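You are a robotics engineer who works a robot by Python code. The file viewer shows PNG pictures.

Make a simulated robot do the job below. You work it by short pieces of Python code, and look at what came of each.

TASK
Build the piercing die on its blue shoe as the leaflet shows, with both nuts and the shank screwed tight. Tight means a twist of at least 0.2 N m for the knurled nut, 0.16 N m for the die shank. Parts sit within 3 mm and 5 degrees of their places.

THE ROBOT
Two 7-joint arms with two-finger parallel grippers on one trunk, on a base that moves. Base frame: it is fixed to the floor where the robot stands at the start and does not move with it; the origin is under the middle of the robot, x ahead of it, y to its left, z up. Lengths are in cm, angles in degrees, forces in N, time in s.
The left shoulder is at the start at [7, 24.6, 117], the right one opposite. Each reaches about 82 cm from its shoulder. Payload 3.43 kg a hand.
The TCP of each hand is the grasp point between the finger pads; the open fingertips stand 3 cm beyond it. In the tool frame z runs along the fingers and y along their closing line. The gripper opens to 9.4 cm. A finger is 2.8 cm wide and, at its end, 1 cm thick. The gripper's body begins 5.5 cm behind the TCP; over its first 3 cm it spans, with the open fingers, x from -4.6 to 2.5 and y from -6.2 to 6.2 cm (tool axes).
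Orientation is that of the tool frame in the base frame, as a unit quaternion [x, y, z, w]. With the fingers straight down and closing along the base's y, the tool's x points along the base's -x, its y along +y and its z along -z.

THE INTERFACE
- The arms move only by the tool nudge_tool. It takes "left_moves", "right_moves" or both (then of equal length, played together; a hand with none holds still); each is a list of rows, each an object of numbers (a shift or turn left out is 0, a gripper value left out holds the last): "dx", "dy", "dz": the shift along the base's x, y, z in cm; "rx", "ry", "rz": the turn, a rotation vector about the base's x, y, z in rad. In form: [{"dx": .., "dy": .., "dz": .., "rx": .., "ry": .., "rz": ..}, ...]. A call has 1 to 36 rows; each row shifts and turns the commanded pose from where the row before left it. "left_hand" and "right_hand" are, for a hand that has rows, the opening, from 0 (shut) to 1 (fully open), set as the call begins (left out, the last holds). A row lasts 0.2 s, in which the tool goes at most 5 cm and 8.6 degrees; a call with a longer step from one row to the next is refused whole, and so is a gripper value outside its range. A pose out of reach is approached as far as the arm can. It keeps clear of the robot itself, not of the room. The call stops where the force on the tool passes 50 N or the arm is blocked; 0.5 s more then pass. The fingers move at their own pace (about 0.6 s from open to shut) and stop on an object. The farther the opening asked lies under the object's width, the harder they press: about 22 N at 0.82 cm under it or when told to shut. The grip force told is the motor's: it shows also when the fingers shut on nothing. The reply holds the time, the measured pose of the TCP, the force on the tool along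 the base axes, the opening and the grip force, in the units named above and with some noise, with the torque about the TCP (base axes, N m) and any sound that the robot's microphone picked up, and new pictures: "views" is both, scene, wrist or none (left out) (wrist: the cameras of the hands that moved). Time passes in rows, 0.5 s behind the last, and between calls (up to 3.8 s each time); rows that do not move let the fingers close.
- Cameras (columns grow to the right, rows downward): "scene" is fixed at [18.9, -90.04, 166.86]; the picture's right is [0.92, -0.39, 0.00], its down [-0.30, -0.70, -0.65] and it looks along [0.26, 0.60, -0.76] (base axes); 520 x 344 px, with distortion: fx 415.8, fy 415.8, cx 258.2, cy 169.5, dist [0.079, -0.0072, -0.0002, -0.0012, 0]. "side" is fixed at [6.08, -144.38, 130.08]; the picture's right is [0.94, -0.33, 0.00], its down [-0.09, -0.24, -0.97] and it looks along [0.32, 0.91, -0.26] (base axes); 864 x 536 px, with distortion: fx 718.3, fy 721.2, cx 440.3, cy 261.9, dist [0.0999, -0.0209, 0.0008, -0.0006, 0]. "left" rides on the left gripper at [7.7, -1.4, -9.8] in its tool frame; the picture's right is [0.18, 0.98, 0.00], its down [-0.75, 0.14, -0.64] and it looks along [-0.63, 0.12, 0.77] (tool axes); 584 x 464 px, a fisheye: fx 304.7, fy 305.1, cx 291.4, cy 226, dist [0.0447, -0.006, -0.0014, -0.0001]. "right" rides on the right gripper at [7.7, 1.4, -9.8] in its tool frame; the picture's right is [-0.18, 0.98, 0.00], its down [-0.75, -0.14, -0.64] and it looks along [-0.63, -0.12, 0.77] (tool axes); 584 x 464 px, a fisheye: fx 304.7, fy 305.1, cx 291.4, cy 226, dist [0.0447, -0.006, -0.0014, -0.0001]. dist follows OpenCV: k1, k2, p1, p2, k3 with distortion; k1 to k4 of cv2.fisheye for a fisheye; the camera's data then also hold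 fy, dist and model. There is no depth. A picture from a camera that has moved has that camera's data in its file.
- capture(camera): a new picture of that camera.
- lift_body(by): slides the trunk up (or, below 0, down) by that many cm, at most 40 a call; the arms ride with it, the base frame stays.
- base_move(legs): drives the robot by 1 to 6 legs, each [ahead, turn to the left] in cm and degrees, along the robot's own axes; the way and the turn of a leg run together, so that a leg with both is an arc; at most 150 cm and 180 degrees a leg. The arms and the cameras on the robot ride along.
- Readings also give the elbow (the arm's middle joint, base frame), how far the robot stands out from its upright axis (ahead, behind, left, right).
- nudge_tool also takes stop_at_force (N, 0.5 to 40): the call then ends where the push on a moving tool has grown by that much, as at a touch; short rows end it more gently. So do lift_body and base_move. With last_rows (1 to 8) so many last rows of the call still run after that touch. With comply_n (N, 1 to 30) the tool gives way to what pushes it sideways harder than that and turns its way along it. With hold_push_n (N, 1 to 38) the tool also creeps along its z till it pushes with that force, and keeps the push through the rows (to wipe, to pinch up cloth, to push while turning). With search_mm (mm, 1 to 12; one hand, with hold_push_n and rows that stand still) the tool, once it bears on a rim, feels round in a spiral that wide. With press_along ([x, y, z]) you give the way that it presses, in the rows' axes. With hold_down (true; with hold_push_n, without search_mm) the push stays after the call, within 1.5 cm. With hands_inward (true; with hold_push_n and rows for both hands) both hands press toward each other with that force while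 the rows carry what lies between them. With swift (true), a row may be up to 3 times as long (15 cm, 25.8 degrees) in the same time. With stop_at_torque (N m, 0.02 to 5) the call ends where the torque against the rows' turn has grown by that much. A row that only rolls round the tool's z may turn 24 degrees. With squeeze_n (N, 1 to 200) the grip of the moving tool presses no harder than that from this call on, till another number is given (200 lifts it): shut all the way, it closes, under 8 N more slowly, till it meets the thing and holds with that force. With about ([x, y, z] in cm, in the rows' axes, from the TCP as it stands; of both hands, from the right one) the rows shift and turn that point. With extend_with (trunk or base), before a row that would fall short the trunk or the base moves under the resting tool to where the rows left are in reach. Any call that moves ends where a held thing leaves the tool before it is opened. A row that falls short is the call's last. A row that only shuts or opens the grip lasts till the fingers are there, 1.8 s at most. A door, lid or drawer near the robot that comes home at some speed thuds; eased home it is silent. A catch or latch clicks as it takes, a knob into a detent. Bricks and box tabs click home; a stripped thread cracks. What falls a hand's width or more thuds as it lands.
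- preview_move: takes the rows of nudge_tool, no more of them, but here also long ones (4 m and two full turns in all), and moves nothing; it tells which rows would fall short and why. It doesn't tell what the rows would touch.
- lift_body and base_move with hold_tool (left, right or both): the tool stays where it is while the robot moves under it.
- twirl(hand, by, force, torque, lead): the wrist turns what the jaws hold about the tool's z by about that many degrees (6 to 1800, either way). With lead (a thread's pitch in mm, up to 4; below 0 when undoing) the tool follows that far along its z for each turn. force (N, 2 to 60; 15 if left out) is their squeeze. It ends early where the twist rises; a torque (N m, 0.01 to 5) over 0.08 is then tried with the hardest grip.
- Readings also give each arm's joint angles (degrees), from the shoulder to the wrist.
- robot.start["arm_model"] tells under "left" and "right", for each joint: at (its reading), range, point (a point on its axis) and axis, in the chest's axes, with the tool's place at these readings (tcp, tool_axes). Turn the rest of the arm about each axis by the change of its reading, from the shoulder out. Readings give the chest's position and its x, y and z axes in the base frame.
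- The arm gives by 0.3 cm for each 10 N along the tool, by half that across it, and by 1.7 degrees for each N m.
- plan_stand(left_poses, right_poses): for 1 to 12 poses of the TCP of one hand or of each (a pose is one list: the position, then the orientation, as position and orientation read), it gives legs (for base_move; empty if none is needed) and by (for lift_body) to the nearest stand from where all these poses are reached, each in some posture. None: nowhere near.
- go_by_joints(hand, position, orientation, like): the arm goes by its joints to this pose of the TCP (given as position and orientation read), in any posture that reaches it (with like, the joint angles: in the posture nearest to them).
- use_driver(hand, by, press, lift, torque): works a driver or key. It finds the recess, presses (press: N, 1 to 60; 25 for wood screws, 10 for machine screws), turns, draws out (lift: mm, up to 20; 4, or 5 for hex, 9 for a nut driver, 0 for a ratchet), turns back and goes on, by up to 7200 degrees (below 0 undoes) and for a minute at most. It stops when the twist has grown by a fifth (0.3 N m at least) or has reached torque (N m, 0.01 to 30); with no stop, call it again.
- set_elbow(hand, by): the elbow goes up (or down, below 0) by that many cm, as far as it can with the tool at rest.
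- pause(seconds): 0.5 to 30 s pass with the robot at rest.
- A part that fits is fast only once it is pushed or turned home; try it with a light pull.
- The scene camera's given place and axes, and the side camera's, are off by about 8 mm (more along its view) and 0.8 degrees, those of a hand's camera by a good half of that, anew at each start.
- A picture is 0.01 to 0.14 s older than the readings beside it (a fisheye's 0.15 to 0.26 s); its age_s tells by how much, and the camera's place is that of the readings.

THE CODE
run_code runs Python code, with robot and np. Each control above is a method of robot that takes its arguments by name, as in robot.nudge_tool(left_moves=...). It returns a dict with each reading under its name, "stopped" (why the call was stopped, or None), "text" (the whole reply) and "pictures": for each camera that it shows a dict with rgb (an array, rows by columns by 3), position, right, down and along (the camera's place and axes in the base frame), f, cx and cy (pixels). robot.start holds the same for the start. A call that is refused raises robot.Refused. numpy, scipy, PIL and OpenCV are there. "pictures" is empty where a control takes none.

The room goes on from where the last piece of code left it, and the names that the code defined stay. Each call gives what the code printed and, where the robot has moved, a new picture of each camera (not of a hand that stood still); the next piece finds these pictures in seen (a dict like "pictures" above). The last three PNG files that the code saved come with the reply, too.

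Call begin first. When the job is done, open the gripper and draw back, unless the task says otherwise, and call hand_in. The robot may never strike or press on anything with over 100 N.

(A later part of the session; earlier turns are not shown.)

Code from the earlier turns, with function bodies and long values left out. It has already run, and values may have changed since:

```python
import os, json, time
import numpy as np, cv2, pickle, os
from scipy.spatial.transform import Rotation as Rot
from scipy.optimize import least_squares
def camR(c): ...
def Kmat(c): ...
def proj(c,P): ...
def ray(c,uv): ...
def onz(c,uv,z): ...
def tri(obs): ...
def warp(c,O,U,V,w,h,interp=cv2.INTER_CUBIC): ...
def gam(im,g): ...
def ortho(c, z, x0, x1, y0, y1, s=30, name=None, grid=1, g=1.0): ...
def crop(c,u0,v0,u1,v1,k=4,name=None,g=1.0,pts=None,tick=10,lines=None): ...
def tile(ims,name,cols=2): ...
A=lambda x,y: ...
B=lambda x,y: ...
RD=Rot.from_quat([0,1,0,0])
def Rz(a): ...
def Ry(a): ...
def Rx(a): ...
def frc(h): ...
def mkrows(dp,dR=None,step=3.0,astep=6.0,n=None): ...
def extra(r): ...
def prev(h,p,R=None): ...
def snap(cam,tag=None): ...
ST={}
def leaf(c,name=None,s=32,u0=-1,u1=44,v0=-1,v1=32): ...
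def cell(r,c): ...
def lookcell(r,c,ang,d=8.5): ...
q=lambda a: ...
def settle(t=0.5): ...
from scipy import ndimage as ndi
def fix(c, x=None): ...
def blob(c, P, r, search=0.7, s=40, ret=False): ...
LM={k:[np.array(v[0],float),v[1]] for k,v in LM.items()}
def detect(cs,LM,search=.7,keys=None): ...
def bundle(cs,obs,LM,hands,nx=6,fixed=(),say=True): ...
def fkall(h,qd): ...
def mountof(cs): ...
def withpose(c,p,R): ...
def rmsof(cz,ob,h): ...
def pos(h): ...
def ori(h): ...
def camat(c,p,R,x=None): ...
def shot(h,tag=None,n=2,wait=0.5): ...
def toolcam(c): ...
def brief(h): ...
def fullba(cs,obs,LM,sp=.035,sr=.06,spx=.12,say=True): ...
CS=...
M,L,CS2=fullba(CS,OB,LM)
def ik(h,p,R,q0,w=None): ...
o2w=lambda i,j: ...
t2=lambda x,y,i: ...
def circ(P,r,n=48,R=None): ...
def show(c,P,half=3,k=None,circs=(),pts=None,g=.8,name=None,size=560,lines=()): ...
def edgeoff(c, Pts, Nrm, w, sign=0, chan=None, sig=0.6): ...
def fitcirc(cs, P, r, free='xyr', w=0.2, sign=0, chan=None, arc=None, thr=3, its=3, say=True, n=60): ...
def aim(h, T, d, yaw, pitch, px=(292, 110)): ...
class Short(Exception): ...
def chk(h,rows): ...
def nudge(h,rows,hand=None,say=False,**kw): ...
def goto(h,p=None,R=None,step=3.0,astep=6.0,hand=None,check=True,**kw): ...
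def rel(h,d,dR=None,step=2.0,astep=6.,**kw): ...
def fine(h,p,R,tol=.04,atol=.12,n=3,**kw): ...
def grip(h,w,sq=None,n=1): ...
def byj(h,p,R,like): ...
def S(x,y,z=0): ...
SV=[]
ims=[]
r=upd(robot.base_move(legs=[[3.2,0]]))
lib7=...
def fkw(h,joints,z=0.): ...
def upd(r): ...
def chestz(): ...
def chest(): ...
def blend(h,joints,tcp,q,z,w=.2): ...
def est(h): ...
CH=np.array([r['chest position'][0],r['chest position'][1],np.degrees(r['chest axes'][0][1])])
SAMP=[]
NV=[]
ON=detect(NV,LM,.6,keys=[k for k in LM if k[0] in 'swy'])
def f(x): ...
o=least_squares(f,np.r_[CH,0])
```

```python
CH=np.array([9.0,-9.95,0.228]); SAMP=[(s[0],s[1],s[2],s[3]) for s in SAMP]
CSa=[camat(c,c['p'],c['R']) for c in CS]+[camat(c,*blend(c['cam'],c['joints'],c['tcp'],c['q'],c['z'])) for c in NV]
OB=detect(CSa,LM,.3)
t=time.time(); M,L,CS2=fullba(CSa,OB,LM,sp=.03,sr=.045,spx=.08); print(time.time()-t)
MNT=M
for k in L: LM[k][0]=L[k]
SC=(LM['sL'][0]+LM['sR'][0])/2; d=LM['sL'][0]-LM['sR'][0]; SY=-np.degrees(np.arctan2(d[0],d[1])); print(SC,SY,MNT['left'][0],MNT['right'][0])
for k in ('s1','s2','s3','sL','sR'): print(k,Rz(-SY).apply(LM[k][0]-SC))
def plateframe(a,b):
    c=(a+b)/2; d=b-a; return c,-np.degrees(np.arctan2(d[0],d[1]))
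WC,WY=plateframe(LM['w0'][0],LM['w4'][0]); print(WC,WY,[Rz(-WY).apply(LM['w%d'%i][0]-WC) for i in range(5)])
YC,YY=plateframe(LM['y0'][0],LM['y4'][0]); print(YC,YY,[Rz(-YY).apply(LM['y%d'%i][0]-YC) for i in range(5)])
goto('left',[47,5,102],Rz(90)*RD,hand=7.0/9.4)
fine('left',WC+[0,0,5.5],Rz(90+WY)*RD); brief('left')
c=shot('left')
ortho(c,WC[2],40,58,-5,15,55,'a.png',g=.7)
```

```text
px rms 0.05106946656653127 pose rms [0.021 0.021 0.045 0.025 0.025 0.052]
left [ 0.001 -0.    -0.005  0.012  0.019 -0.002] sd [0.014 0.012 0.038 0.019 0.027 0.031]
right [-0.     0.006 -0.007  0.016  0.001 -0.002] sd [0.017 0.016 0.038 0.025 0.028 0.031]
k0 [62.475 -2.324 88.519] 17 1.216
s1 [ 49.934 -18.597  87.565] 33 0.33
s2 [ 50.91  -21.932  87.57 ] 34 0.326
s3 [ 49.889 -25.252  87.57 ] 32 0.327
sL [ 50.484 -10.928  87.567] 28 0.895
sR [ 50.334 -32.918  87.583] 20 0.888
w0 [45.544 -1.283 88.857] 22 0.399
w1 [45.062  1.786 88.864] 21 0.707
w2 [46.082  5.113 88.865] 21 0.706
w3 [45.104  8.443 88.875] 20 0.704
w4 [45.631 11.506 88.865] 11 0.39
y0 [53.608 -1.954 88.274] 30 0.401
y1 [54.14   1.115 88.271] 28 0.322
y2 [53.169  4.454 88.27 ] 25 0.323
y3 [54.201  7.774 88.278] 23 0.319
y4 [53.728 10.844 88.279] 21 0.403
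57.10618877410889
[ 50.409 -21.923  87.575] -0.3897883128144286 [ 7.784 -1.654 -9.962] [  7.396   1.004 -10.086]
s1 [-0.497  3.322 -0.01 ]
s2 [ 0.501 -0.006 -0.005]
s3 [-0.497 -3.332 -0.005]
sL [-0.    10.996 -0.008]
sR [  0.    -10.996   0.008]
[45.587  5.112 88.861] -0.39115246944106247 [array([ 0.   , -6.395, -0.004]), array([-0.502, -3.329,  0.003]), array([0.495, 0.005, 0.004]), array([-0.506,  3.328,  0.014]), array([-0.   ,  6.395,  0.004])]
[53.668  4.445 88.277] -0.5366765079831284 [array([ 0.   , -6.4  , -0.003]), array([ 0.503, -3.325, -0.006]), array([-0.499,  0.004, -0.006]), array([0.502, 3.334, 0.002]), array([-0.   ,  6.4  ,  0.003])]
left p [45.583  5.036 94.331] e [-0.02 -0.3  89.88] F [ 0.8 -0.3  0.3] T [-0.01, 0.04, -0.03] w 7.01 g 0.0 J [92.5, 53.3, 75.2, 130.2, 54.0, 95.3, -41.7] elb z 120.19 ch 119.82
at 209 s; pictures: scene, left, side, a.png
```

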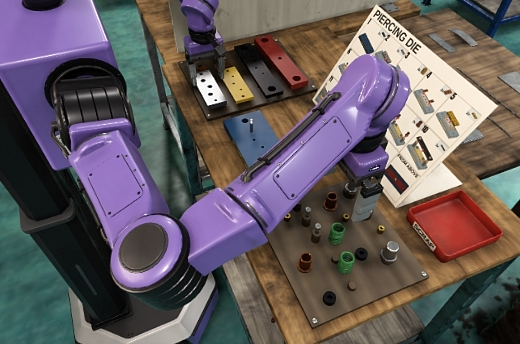

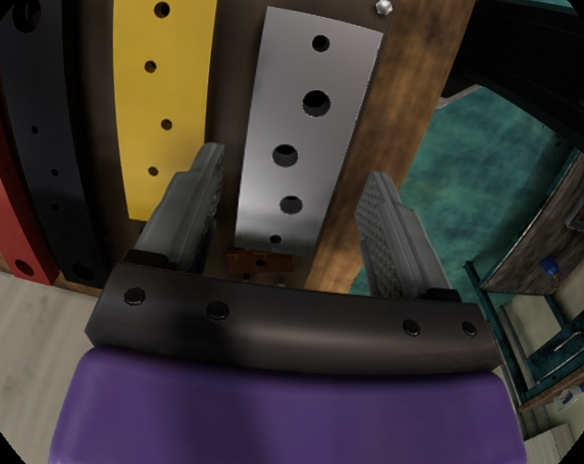

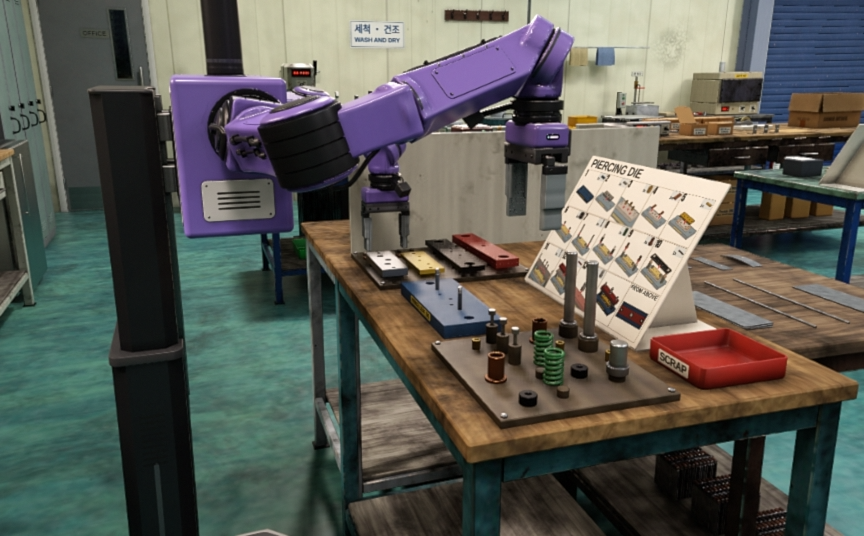

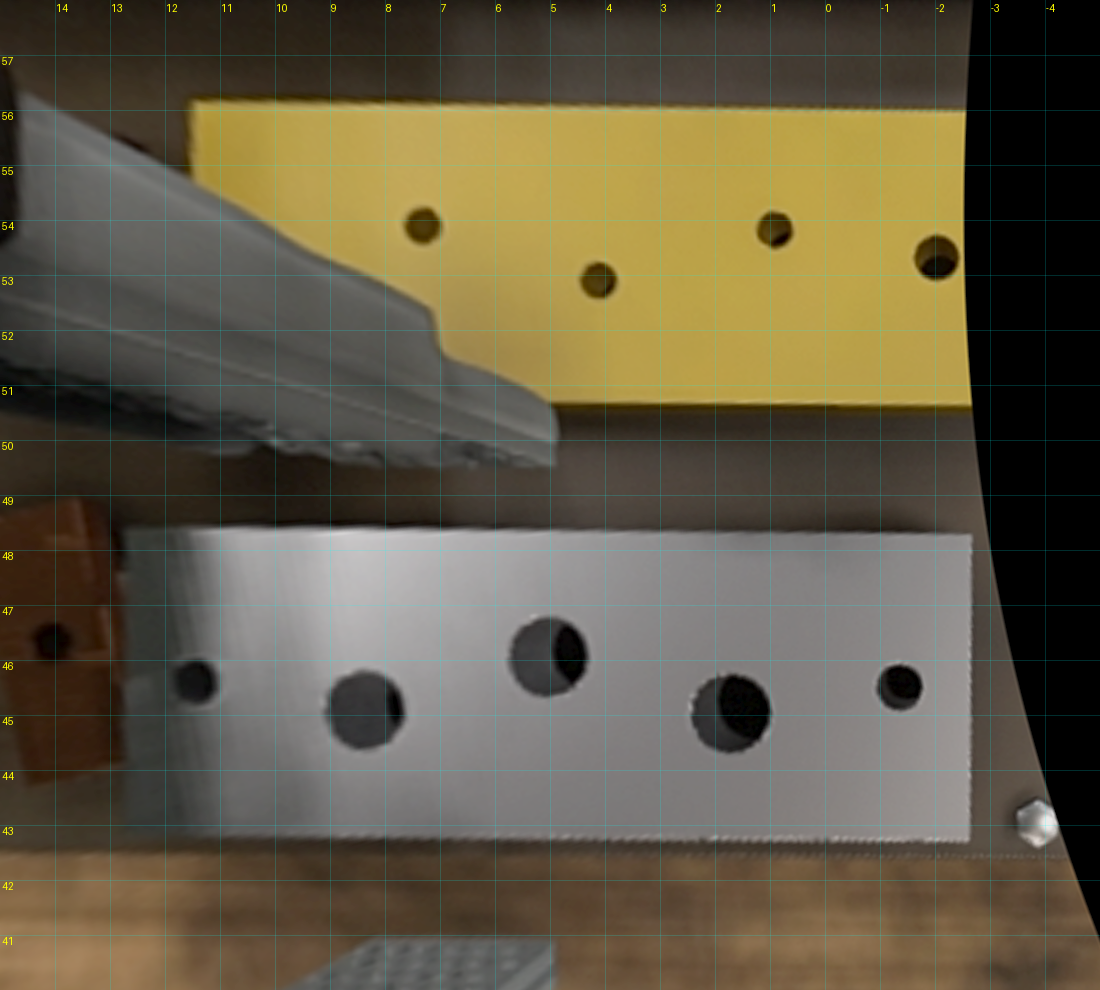

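```python
b=onz(CS2[11],[522,111],85.4); sd=snap('side'); v=ray(sd,[349,137]); print('partition',b,sd['position']+v*(b[1]-sd['position'][1])/v[1], ST['left_elbow'])
lib8=r'''
def locate(c,marks,search=.35,sp=.05,sr=.07,say=False,minn=1):
    # refine the tool pose of picture c on known holes; marks: list of (P,r)
    ob=[]
    for P,r in marks:
        b=blob(c,P,r,search)
        if b and b['rms']<0.022 and abs(b['r']/r-1)<.15 and b['score']>.7: ob.append((np.array(P,float),b['uv']))
    if len(ob)<minn:
        print('   locate: no marks'); return c
    Pw=np.array([o[0] for o in ob]); uv=np.array([o[1] for o in ob])
    cam=lambda x:camat(c,c['p']+x[:3],Rot.from_rotvec(np.radians(x[3:]))*c['R'])
    o=least_squares(lambda x:np.r_[((proj(cam(x),Pw)-uv)/.12).ravel(),x[:3]/sp,x[3:]/sr],np.zeros(6),loss='soft_l1',f_scale=2)
    if say: print('   locate n',len(ob),'corr',o.x,'px',round(o.fun[:-6].std()*.12,3))
    return cam(o.x)
def eul(R): return np.round((R*RD.inv()).as_euler('xyz',degrees=True),2)
'''
open('lib8.py','w').write(lib8); exec(lib8)
mk=[tuple(LM[k]) for k in LM if k[0] in 'wy']
c=locate(shot('left'),mk,say=True); p0=c['p']; R0=c['R']; print(p0,eul(R0))
cum=np.zeros(3)
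for d in [[0,.05,0]]*3+[[0,-.05,0]]*3+[[.05,0,0]]*3+[[-.05,0,0]]*3+[[0,0,1],[0,0,-1]]:
    rel('left',d); cum+=d; c0=shot('left',n=1); c=locate(c0,mk,sp=.1,sr=.1); print(cum,'cam',c['p']-p0,eul(c['R']),'est',c0['p']-p0,eul(c0['R']),ST['chest position'][2])
```

```text
partition [44.555 33.028 85.4  ] [ 44.653  33.028 113.979] [35.24, 36.26, 119.84]
   locate n 8 corr [ 0.035  0.053  0.042 -0.054  0.012  0.008] px 0.138
[45.602  5.051 94.373] [-0.01 -0.25 89.88]
[0.   0.05 0.  ] cam [-0.012  0.075 -0.018] [-0.   -0.25 89.89] est [-0.025  0.032 -0.028] [-0.09 -0.3  89.86] 119.82
[0.  0.1 0. ] cam [-0.023  0.073 -0.017] [-0.01 -0.25 89.87] est [-0.025  0.03  -0.028] [-0.09 -0.3  89.86] 119.82
[0.   0.15 0.  ] cam [-0.06   0.195 -0.024] [ 0.01 -0.27 89.89] est [-0.105  0.163 -0.012] [-0.08 -0.31 89.87] 119.82
[0.  0.1 0. ] cam [-0.062  0.195 -0.028] [-0.01 -0.24 89.88] est [-0.105  0.161 -0.014] [-0.08 -0.31 89.87] 119.82
[0.   0.05 0.  ] cam [ 0.046  0.142 -0.033] [ 0.02 -0.23 89.89] est [-0.002  0.111 -0.068] [-0.01 -0.29 89.84] 119.82
[0. 0. 0.] cam [ 0.012  0.037 -0.044] [-0.02 -0.23 89.85] est [-0.021  0.007 -0.057] [-0.08 -0.31 89.82] 119.82
[0.05 0.   0.  ] cam [ 0.015  0.037 -0.038] [ 0.02 -0.19 89.88] est [-0.047  0.002 -0.055] [-0.01 -0.29 89.84] 119.82
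[0.1 0.  0. ] cam [ 0.017  0.037 -0.035] [ 0.03 -0.19 89.89] est [-0.047  0.002 -0.055] [-0.01 -0.29 89.84] 119.82
[0.15 0.   0.  ] cam [ 0.161  0.082 -0.054] [-0.   -0.22 89.89] est [ 0.137  0.087 -0.074] [-0.04 -0.33 89.91] 119.82
[0.1 0.  0. ] cam [ 0.157  0.079 -0.053] [ 0.01 -0.22 89.91] est [ 0.137  0.087 -0.074] [-0.04 -0.33 89.91] 119.82
[0.05 0.   0.  ] cam [ 0.075  0.111 -0.062] [ 0.   -0.22 89.89] est [ 0.019  0.087 -0.066] [-0.02 -0.3  89.91] 119.82
[0. 0. 0.] cam [ 0.076  0.111 -0.063] [ 0.01 -0.24 89.89] est [ 0.019  0.087 -0.066] [-0.02 -0.3  89.91] 119.82
[0. 0. 1.] cam [-0.018  0.064  1.005] [-0.02 -0.26 89.88] est [-0.029  0.059  1.074] [-0.12 -0.28 89.88] 119.97
[0. 0. 0.] cam [-0.06  0.08 -0.  ] [ 0.02 -0.24 89.89] est [-0.1    0.049  0.003] [-0.04 -0.29 89.91] 120.13
at 223 s; pictures: scene, side
```

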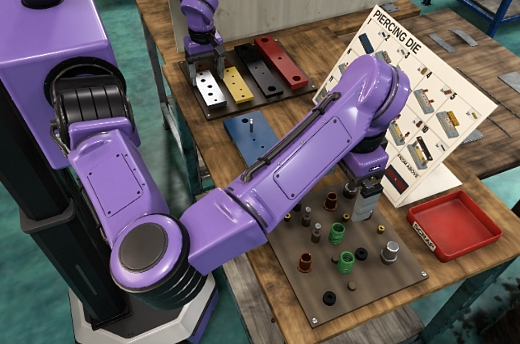

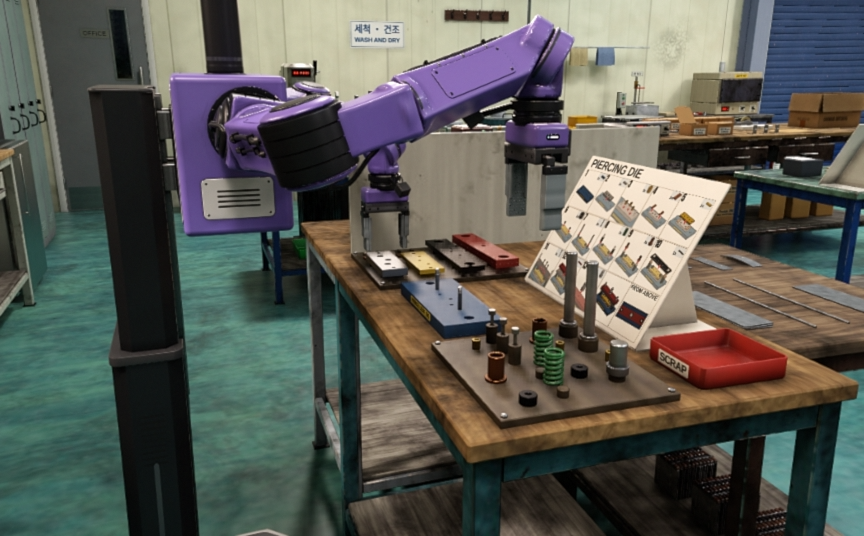

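```python
def clear():
    pts=fkw('left',ST['left_joint angles'],chestz())[2]; t=np.linspace(0,1,20)[:,None]
    Q=np.r_[pts[1]+t*(pts[3]-pts[1]),pts[3]+t*(pts[5]-pts[3])]
    d=np.sqrt(np.maximum(44.6-Q[:,0],0)**2+(Q[:,1]-33)**2+np.maximum(Q[:,2]-114,0)**2); return round(d.min(),1)
print(clear())
r=upd(robot.set_elbow(hand='left',by=12)); brief('left'); print(clear(),r['stopped'])
fine('left',WC+[0,0,5.5],Rz(90+WY)*RD); brief('left')
c=locate(shot('left'),mk,say=True); print(c['p'],eul(c['R']))
tgt=np.array([WC[0],WC[1],90.65])
rel('left',tgt-c['p'],Rz(90+WY)*RD*c['R'].inv(),step=1,stop_at_force=6); brief('left')
c=locate(shot('left'),mk,say=True); print(c['p'],eul(c['R']))
```

```text
9.4
left p [45.426  5.133 94.327] e [ 0.07 -0.31 89.99] F [-0.1 -0.3 -0.5] T [-0.01, 0.03, 0.04] w 7.01 g 0.1 J [125.6, 38.6, 41.6, 130.3, 80.1, 64.8, -30.4] elb z 132.31 ch 120.11
16.6 None
left p [45.528  5.192 94.449] e [-0.06 -0.28 89.39] F [-0.6  0.1  0.7] T [0.01, -0.01, 0.0] w 7.01 g 0.0 J [125.8, 38.8, 41.6, 130.3, 80.1, 64.9, -31.2] elb z 132.4 ch 120.11
   locate n 8 corr [ 0.04   0.02  -0.008 -0.068  0.012  0.   ] px 0.131
[45.588  5.204 94.393] [-0.01 -0.26 89.39]
left p [45.63   5.01  90.618] e [-0.07 -0.26 89.38] F [-0.3 -0.4  0. ] T [-0.02, -0.02, 0.01] w 7.01 g 0.1 J [119.9, 36.1, 40.1, 127.9, 75.5, 60.6, -26.6] elb z 130.45 ch 120.11
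   locate n 8 corr [-0.004  0.003  0.067 -0.091  0.043  0.004] px 0.189
[45.605  5.059 90.648] [ 0.02 -0.22 89.41]
at 230 s; pictures: scene, left, side
```

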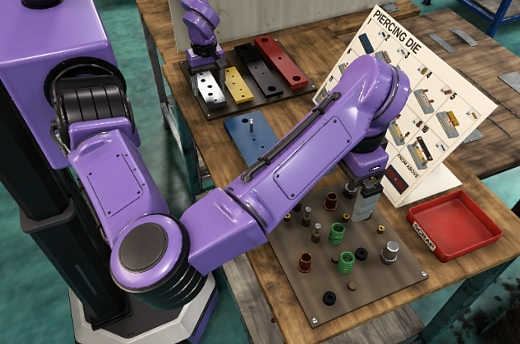

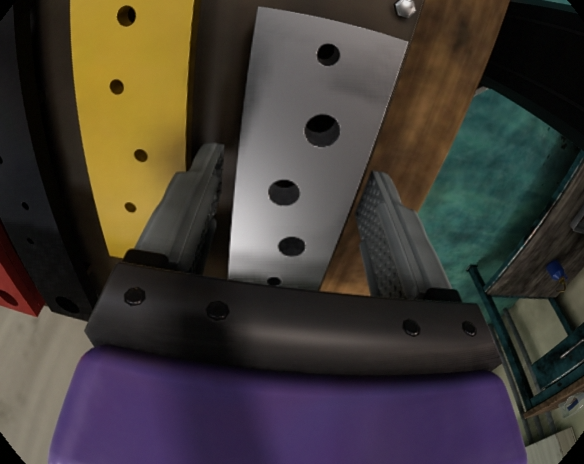

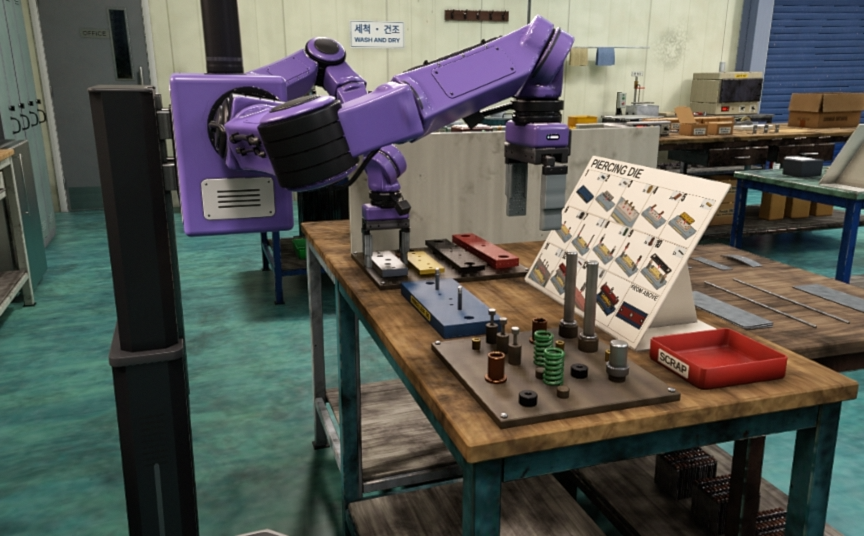

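```python
lib9=r'''
def platemodel(W,Lh,holes,edges=True):
    P=[];N=[]
    for x,y,r in holes:
        n=int(16+24*r); a=np.linspace(0,2*np.pi,n,endpoint=False); v=np.stack([np.cos(a),np.sin(a),0*a],1); P.append([x,y,0]+r*v); N.append(v)
    g=[np.full(len(p),i) for i,p in enumerate(P)]
    if edges:
        t=np.arange(-Lh+.3,Lh-.29,.3); u=np.arange(-W+.3,W-.29,.3)
        for s in (1,-1):
            P.append(np.c_[0*t+s*W,t,0*t]); N.append(np.tile([s,0,0],(len(t),1))); g.append(np.full(len(t),-1))
            P.append(np.c_[u,0*u+s*Lh,0*u]); N.append(np.tile([0,s,0],(len(u),1))); g.append(np.full(len(u),-2))
    return np.concatenate(P).astype(float),np.concatenate(N).astype(float),np.concatenate(g)
def bodymask(c,uv):
    if c.get('cam')=='left': return uv[...,1]<258+(uv[...,0]-116)*0.107+np.where((uv[...,0]>180)&(uv[...,0]<420),5,0)
    if c.get('cam')=='right': return uv[...,1]<286-(uv[...,0]-116)*0.115-3
    return np.ones(uv.shape[:-1],bool)
def platefit(c,model,p,R,w=.2,thr=2.0,sp=1.,sr=3.,say=True,chan=None,its=3,keep=None):
    P,N,g=model; p=np.array(p,float); p0=p.copy(); R0=R
    for it in range(its):
        Pw=p+R.apply(P); Nw=R.apply(N); off,s=edgeoff(c,Pw,Nw,w*(1,.6,.45,.45)[it],0,chan)
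        uv=proj(c,Pw+Nw*off[:,None]); m=(s>thr)&bodymask(c,uv)
        if keep is not None: m&=keep(P,g)
        v=ray(c,uv[m]); sc=c['f']/np.linalg.norm(Pw[m]-c['position'],axis=1)
        def f(x):
            Rn=Rot.from_rotvec(np.radians(x[3:6]))*R; pn=p+x[:3]; o=Rn.inv().apply(c['position']-pn); d=Rn.inv().apply(v)
            Q=o+d*(-o[2]/d[:,2])[:,None]
            e=np.sum((Q-P[m])*N[m],1)-np.where(g[m]>=0,x[6],x[7])
            return np.r_[e*sc/.25,(pn-p0)/sp,np.degrees((Rn*R0.inv()).as_rotvec())/sr,x[6:8]/.01]
        o=least_squares(f,np.zeros(8),loss='cauchy',f_scale=1.); p=p+o.x[:3]; R=Rot.from_rotvec(np.radians(o.x[3:6]))*R
    if say: print('   plate',p,R.as_euler('xyz',degrees=True).round(2),'n',m.sum(),'mad px %.2f'%(np.median(np.abs(o.fun[:-8]))*.25),'bias',o.x[6:8])
    return p,R
def drawplate(c,model,p,R,name=None,k=3,g=.7):
    uv=proj(c,p+R.apply(model[0])); uv=uv[bodymask(c,uv)&(uv[:,1]>0)]
    return crop(c,uv[:,0].min()-25,uv[:,1].min()-15,uv[:,0].max()+25,uv[:,1].max()+15,k,name,g,uv,20)
def meanF(h,t=.5): settle(t); return frc(h)
'''
open('lib9.py','w').write(lib9); exec(lib9)
H3=[(-.5,3.33),(.5,0),(-.5,-3.33)]
MW=platemodel(2.8,7.7,[(x,y,.705) for x,y in H3]+[(0,6.4,.4),(0,-6.4,.4)])
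pw,Rw=platefit(c,MW,WC,Rz(WY))
F0=meanF('left',1); print(F0)
grip('left',0); brief('left')
rel('left',[0,0,1],step=.3); print(meanF('left',1)); brief('left')
c=shot('left'); tc=toolcam(c)
pp,RR=platefit(tc,MW,[0,0,1.8],(Rz(90)*RD).inv(),w=.3)
print('world',c['p']+c['R'].apply(pp),(c['R']*RR).as_euler('xyz',degrees=True))
drawplate(tc,MW,pp,RR,'a.png')
```

```text
plate [45.592  5.102 88.886] [ 0.02  0.59 -0.45] n 241 mad px 0.12 bias [ 0.019 -0.003]
[ 0.3 -1.  -0.7]
left p [45.59   5.064 90.609] e [ 0.04  0.07 89.66] F [-0.4 -3.2  1. ] T [0.17, 0.16, 0.05] w 5.59 g 21.4 J [119.9, 36.5, 40.0, 128.0, 75.6, 60.4, -26.6] elb z 130.33 ch 120.11
[ 0.  -0.1 -9.9]
left p [45.573  5.099 91.601] e [ 0.11  0.02 89.63] F [ 0.  -0.1 -9.9] T [-0.02, -0.03, -0.02] w 5.59 g 21.9 J [121.3, 37.1, 40.4, 128.6, 76.8, 61.5, -27.8] elb z 130.89 ch 120.18
   plate [-0.039 -0.002  1.78 ] [-179.94   -0.56  -89.91] n 239 mad px 0.14 bias [ 0.021 -0.001]
world [45.572  5.137 89.821] [ 0.044  0.677 -0.461]
at 235 s; pictures: scene, left, side, a.png
```

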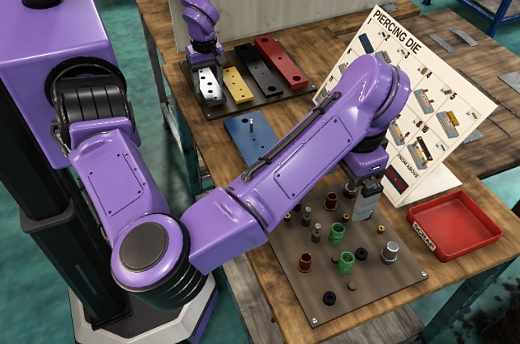

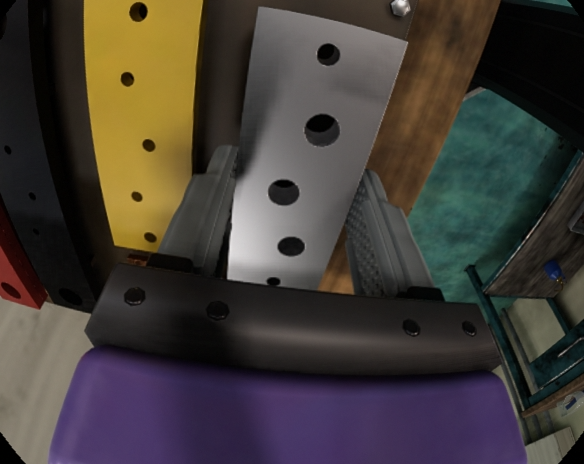

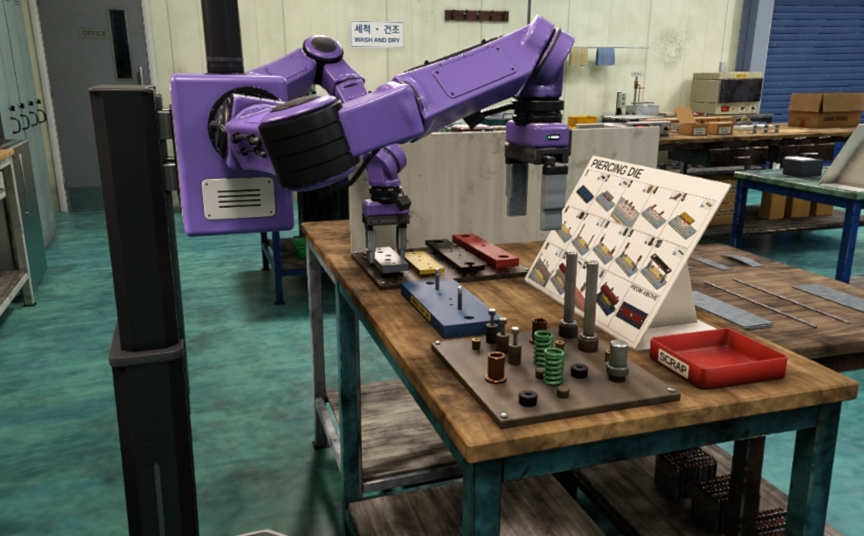

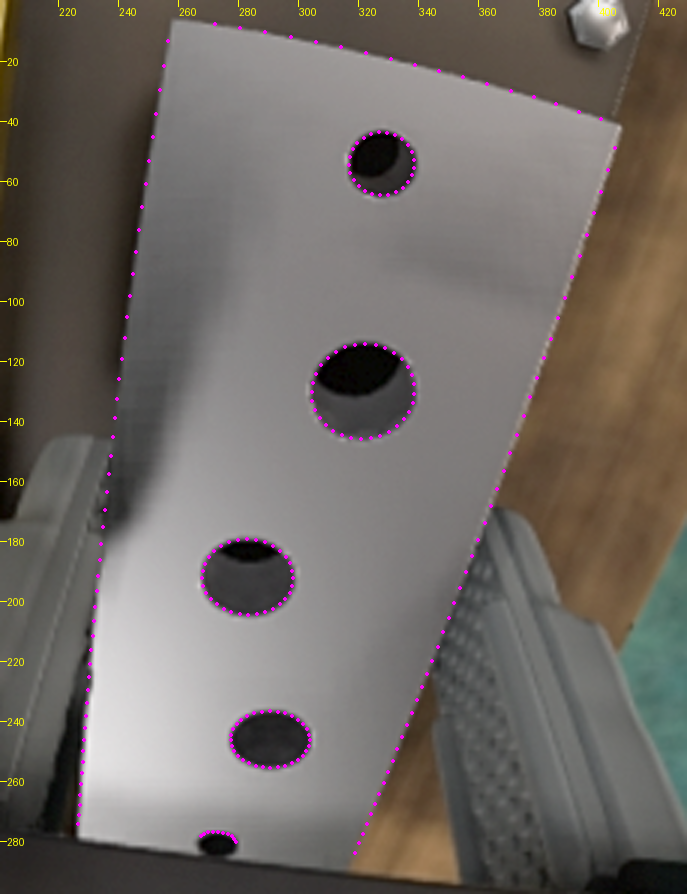

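```python
lib10=r'''
def isblue(c,P):
    uv=proj(c,P); im=c['rgb'].astype(np.float32)
    v=np.stack([ndi.map_coordinates(im[...,k],[uv[:,1],uv[:,0]],order=1,mode='constant') for k in range(3)],1)
    return (v[:,2]>v[:,0]*1.25+4)&(v[:,1]>v[:,0]*1.08)&(v[:,2]>v[:,1]*1.1)
def shoeloc(c,say=True,sp=.06,sr=.1):
    # tool pose refined on the shoe's own edges and holes
    P,N,g=MS; R=Rz(SY); inn=np.where(g>=0,1,-1)[:,None]*N
    ok=isblue(c,SC+R.apply(P+inn*.25))&isblue(c,SC+R.apply(P+inn*.45))&~isblue(c,SC+R.apply(P-inn*.2))
    # an edge whose side face shows is left out
    side=np.sum((c['position']-(SC+R.apply(P)))*R.apply(N),1)>0
    ok&=~(side&(g<0))
    if ok.sum()<15: print('   shoeloc: too few',ok.sum()); return c
    p,Rn=platefit(c,(P[ok],N[ok],g[ok]),SC,R,w=.16,sp=sp,sr=sr,say=False)
    D=R*Rn.inv(); c2=camat(c,SC+D.apply(c['p']-p),D*c['R'])
    if say: print('   shoeloc n',ok.sum(),'holes',(g[ok]>=0).sum(),'corr',c2['p']-c['p'],np.degrees(D.as_rotvec()))
    return c2
def inS(P): return Rz(-SY).apply(np.asarray(P)-SC)
'''
open('lib10.py','w').write(lib10); exec(lib10)
# size of the shoe from earlier refined views
for i in (5,6,16,27,29,34,35):
    c=CS2[i]; o=[]
    for P,N in ((np.c_[np.full(30,5.5),np.linspace(-12,12,30),np.zeros(30)],[1,0,0]),(np.c_[np.full(30,-5.5),np.linspace(-12,12,30),np.zeros(30)],[-1,0,0]),(np.c_[np.linspace(-5,5,30),np.full(30,13.5),np.zeros(30)],[0,1,0]),(np.c_[np.linspace(-5,5,30),np.full(30,-13.5),np.zeros(30)],[0,-1,0])):
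        off,s=edgeoff(c,SC+Rz(SY).apply(P),np.tile(Rz(SY).apply(N),(30,1)),.3); o.append(np.median(off[s>3]) if (s>3).sum()>8 else np.nan)
    print(i,np.array(o))
PW=(pp.copy(),Rot.from_euler('xyz',[180,0,-89.91],degrees=True))
goto('left',[46,4,98.5],None,step=1.5)
RT=Rz(SY)*PW[1].inv(); print(eul(RT))
goto('left',S(0,0,98.5-SC[2]),RT,step=1.5)
tgt=S(0,0,4.3+.5+1.5)-RT.apply(PW[0]); print(tgt)
fine('left',tgt,RT,step=1); brief('left')
c=shot('left'); tc=toolcam(c); pp,RR=platefit(tc,MW,*PW)
```

```text
5 [-0.012  0.009  0.003  0.024]
6 [-0.015  0.001  0.006  0.003]
16 [ 0.011 -0.002  0.007  0.011]
27 [ 0.008 -0.001  0.012  0.008]
29 [-0.005 -0.003 -0.       nan]
34 [-0.007 -0.01   0.004 -0.001]
35 [-0.018 -0.005  0.005  0.002]
[ 0.   0.  89.7]
[ 50.406 -21.962  95.655]
left p [ 50.462 -21.916  95.668] e [-0.05  0.01 89.71] F [  0.7  -0.2 -10.2] T [-0.04, 0.04, -0.03] w 5.59 g 21.8 J [108.4, -8.7, 62.2, 83.1, 93.2, 75.0, -30.0] elb z 128.4 ch 120.83
   plate [-0.046 -0.     1.789] [-179.88   -0.71  -89.92] n 239 mad px 0.13 bias [ 0.021 -0.001]
at 244 s; pictures: scene, left, side
```

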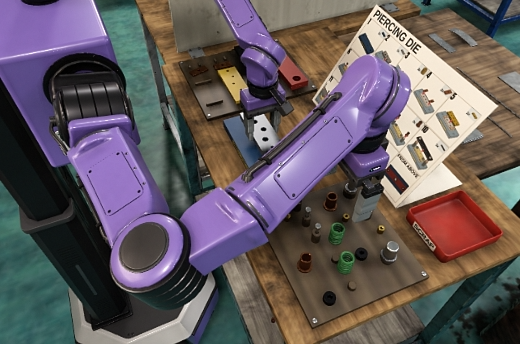

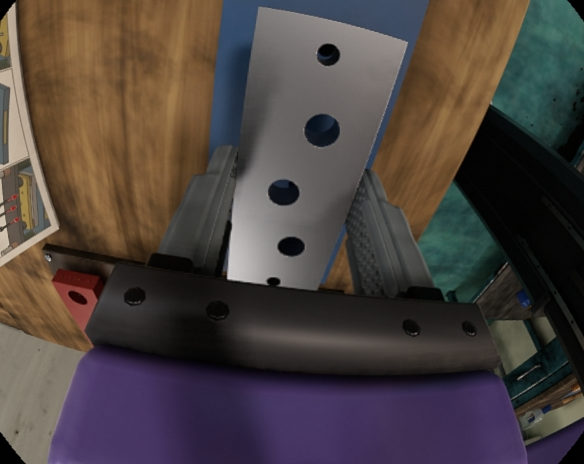

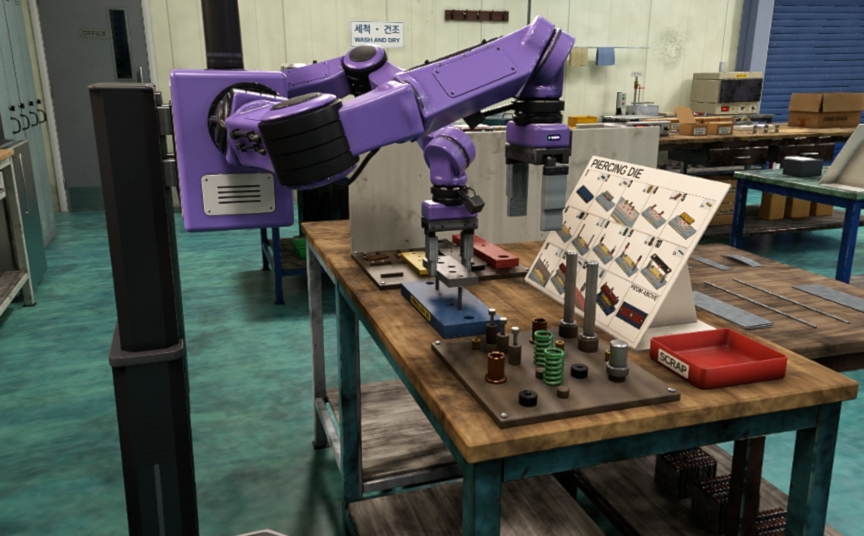

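```python
MS=platemodel(5.5,13.5,[(0,11,.9),(0,-11,.9)]+[(x,y,.335) for x,y in H3])
c2=shoeloc(c)
def plate_in_S(c,PW): 
    p=inS(c['p']+c['R'].apply(PW[0])); e=(Rz(-SY)*c['R']*PW[1]).as_euler('xyz',degrees=True); print('   plate in shoe frame',p,e); return p,e
PW=(np.array([-.043,0,1.785]),PW[1])
plate_in_S(c,PW); plate_in_S(c2,PW)
Ph=c2['p']+c2['R'].apply(PW[0]+PW[1].apply([0,-6.4,0]))
show(c2,Ph,1.0,circs=[(Ph,.42),(Ph-[0,0,1.5],.42),(S(0,-6.4,4.3),.31)],g=.5,name='a.png')
```

```text
shoeloc n 40 holes 0 corr [ 0.123 -0.001 -0.032] [ 0.003 -0.003  0.049]
   plate in shoe frame [0.021 0.02  6.353] [-0.022 -0.007  0.025]
   plate in shoe frame [0.144 0.02  6.321] [-0.019 -0.011  0.074]
at 244 s; pictures: a.png
```

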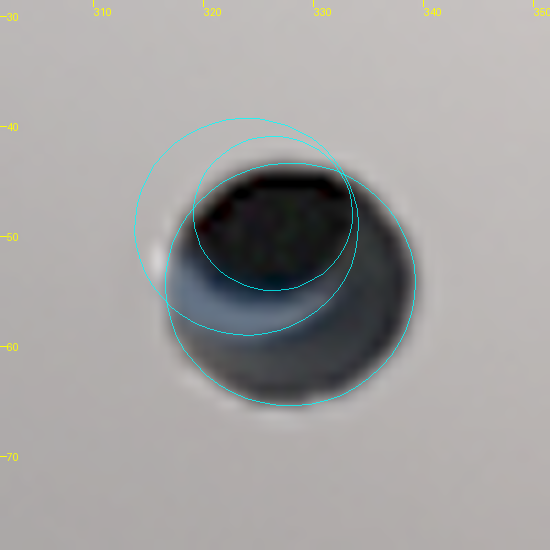

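```python
print(ST['left_position'],fkw('left',ST['left_joint angles'],chestz())[0],ST['chest position'],ST['chest axes'])
def servo_plate(h,PW,z,n=5,tol=.04,atol=.2,loc=None):
    loc=loc or shoeloc
    for i in range(n+1):
        c=loc(shot(h),say=False); p,e=plate_in_S(c,PW)
        if (np.hypot(p[0],p[1])<tol and np.abs(e).max()<atol and abs(p[2]-z)<.15) or i==n: break
        dR=Rz(SY)*(c['R']*PW[1]).inv()
        if np.abs(e).max()<atol*.6: dR=Rot.identity()
        tp=S(0,0,z)-(dR*c['R']).apply(PW[0])
        rel(h,tp-c['p'],dR,step=.5)
    return c
c=servo_plate('left',PW,6.1)
Ph=c['p']+c['R'].apply(PW[0]+PW[1].apply([0,-6.4,0]))
show(c,Ph,1.0,circs=[(Ph,.42),(Ph-[0,0,1.5],.42),(S(0,-6.4,4.3),.31)],g=.5,name='a.png')
r=rel('left',[0,0,-1.0],step=.1,stop_at_force=4); brief('left')
c=shoeloc(shot('left')); plate_in_S(c,PW); brief('left')
```

```text
[50.49, -21.95, 95.6] [ 50.415 -21.944  95.741] [9.05, -9.91, 120.83] [[1.0, 0.0032, -0.001], [-0.0032, 1.0, 0.0005], [0.001, -0.0005, 1.0]]
   plate in shoe frame [0.143 0.023 6.317] [-0.025 -0.011  0.072]
   plate in shoe frame [-0.01  -0.029  6.062] [ 0.048 -0.081  0.034]
left p [ 50.301 -21.958  94.511] e [-0.12 -0.02 89.7 ] F [ 0.1 -0.7 -9.9] T [0.01, -0.01, -0.01] w 5.59 g 22.2 J [107.2, -9.2, 61.5, 82.9, 92.5, 74.0, -29.1] elb z 128.09 ch 120.83
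   shoeloc n 94 holes 0 corr [ 0.12  -0.004 -0.004] [ 0.033 -0.003  0.062]
   plate in shoe frame [-0.055 -0.065  5.097] [ 0.017 -0.074 -0.059]
left p [ 50.23  -22.027  94.461] e [-0.07  0.02 89.58] F [-0.2 -0.3 -9. ] T [-0.03, -0.03, -0.03] w 5.59 g 22.0 J [107.1, -9.3, 61.5, 82.9, 92.5, 73.9, -29.1] elb z 128.01 ch 120.83
at 248 s; pictures: scene, left, side, a.png
```

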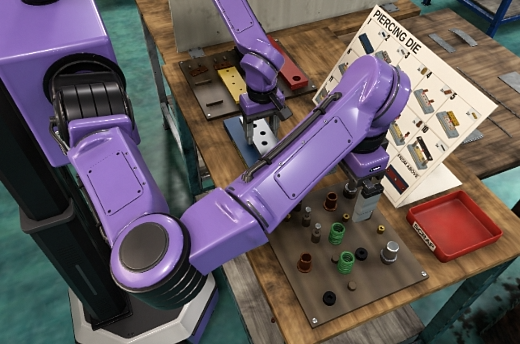

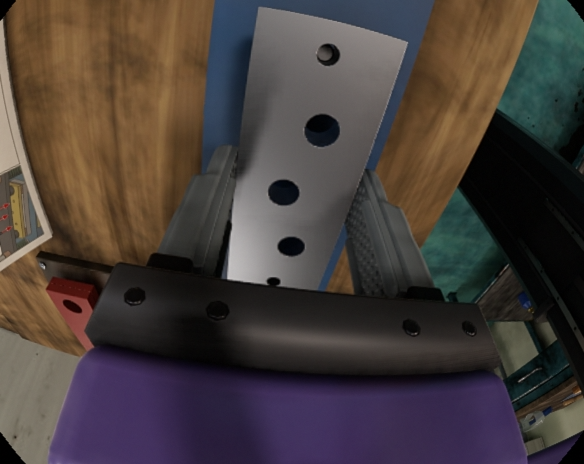

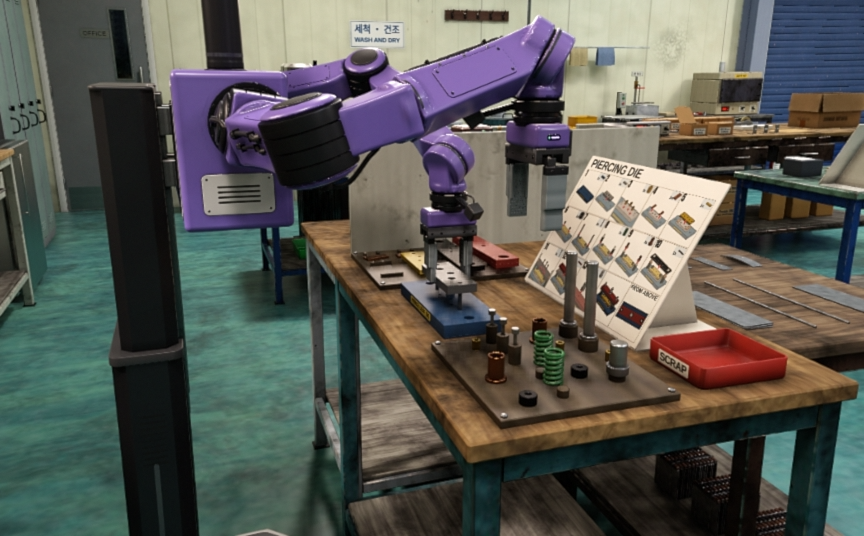

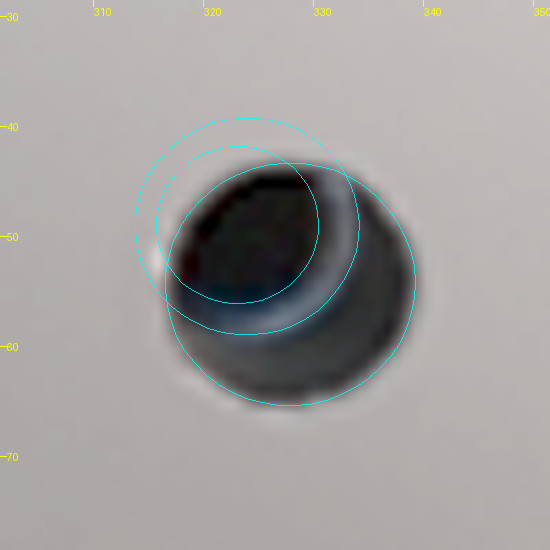

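```python
def descend(h,dz,step=.15,seg=1.0,stop=6,k=.012,F0=None,say=True):
    # go down in stretches; ease off sideways forces between them
    done=0; z0=pos(h)[2]
    while done<dz-1e-6:
        d=min(seg,dz-done); F=frc(h)-(0 if F0 is None else F0); lat=np.where(np.abs(F[:2])>1.5,np.clip(F[:2]*k,-.08,.08),0)
        r=rel(h,[lat[0],lat[1],-d],step=step,stop_at_force=stop); done+=d
        if say: print('   z %.2f'%pos(h)[2],'F',frc(h),'T',ST[h+'_wrist_torque'])
        if r['stopped']: break
    return r
r=descend('left',4.0,stop=9); print(meanF('left'))
c=shoeloc(shot('left')); plate_in_S(c,PW); brief('left')
pp,RR=platefit(toolcam(c),MW,*PW)
```

```text
z 93.55 F [  0.7   0.4 -10.2] T [0.03, -0.01, -0.06]
   z 92.44 F [ 0.4  0.1 -9.4] T [0.0, 0.0, -0.01]
   z 91.54 F [  0.5  -0.1 -10.2] T [0.03, -0.01, -0.04]
   >> stopped in row 7 (left hand): the force on the tool changed by as much as was asked; the commanded pose now lies on the row's line, as far along as the tool got
   z 91.01 F [-0.3  0.2 -9.4] T [-0.1, 0.05, -0.01]
[ 1.3 -0.9 -7.5]
   shoeloc n 75 holes 5 corr [ 0.058  0.029 -0.023] [ 0.014 -0.003  0.056]
   plate in shoe frame [-0.031  0.041  1.61 ] [-0.078 -0.025  0.021]
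left p [ 50.319 -21.951  90.993] e [-0.02  0.09 89.67] F [-0.3  0.1 -9.2] T [-0.05, -0.01, 0.06] w 5.59 g 22.0 J [102.9, -10.5, 59.2, 80.9, 90.6, 71.0, -27.7] elb z 125.44 ch 120.83
   plate [-0.04  -0.003  1.777] [-179.95   -0.71  -89.92] n 234 mad px 0.13 bias [ 0.02  -0.005]
at 257 s; pictures: scene, left, side
```

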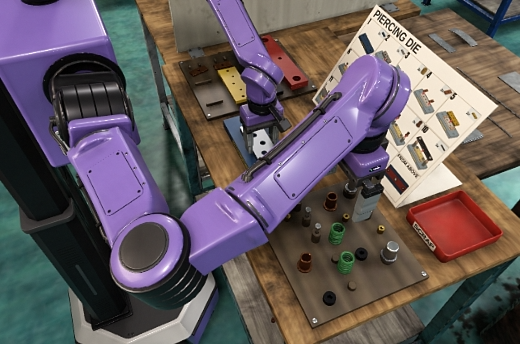

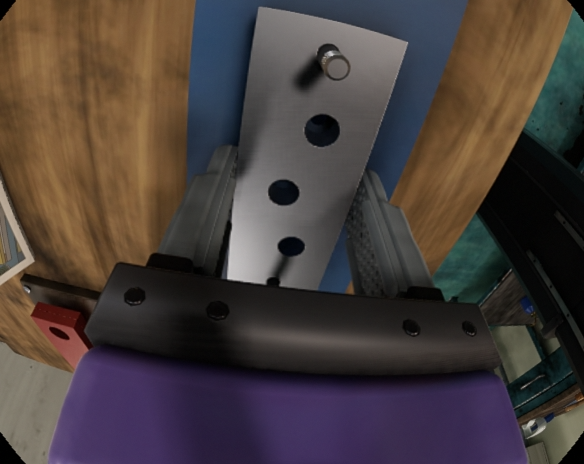

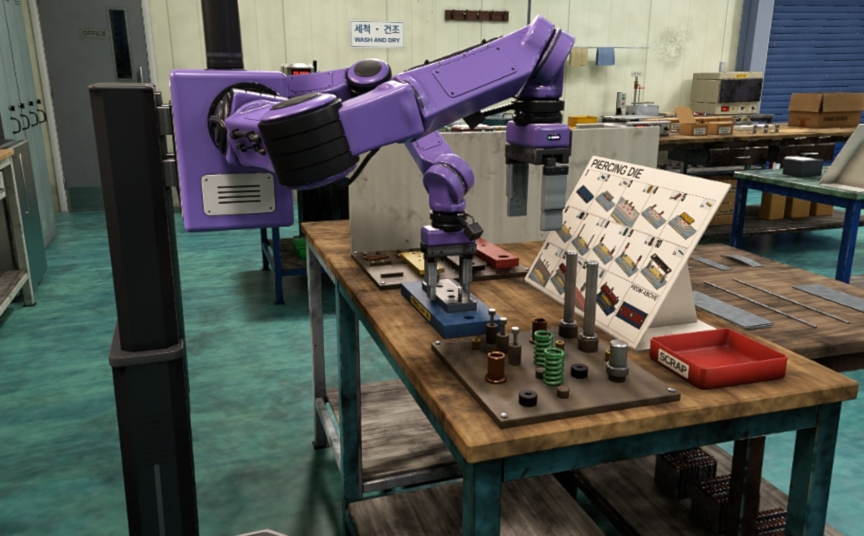

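```python
rel('left',[0,0,-.12],step=.06); print(meanF('left')); 
c=shoeloc(shot('left')); plate_in_S(c,PW)
grip('left',7.4); brief('left')
rel('left',[0,0,8],step=1.5)
goto('left',[48,-16,101],Rz(20)*RD)
c=shoeloc(shot('left')); p,R=platefit(c,MW,S(0,0,1.6),Rz(SY)); print(inS(p))
drawplate(c,MW,p,R,'a.png',k=4)
goto('left',[50,4,108],Rz(0)*RD); brief('left'); print(clear())
```

```text
[ 1.3 -0.4 -5.9]
   shoeloc n 75 holes 5 corr [ 0.057  0.033 -0.027] [-0.022 -0.003  0.061]
   plate in shoe frame [-0.033  0.044  1.606] [-0.113 -0.025  0.027]
left p [ 50.336 -21.96   91.065] e [-0.07  0.03 89.71] F [-0.1  0.6 -0.9] T [-0.01, -0.01, 0.02] w 7.37 g 0.0 J [103.0, -10.5, 59.2, 80.9, 90.6, 71.1, -27.7] elb z 125.44 ch 120.83
   shoeloc n 150 holes 7 corr [-0.018 -0.033  0.046] [ 0.096 -0.002 -0.076]
   plate [ 50.372 -21.942  89.156] [ 0.25 -0.09 -0.26] n 260 mad px 0.09 bias [0.013 0.012]
[-0.036 -0.019  1.581]
left p [ 49.918   4.047 107.958] e [ 0.03  0.17 -0.5 ] F [ 0.1  0.2 -0.2] T [0.02, -0.01, 0.02] w 7.37 g 0.1 J [132.7, 42.1, 56.1, 120.7, 90.3, 87.5, -140.9] elb z 134.98 ch 120.8
21.7
at 267 s; pictures: scene, left, side, a.png
```

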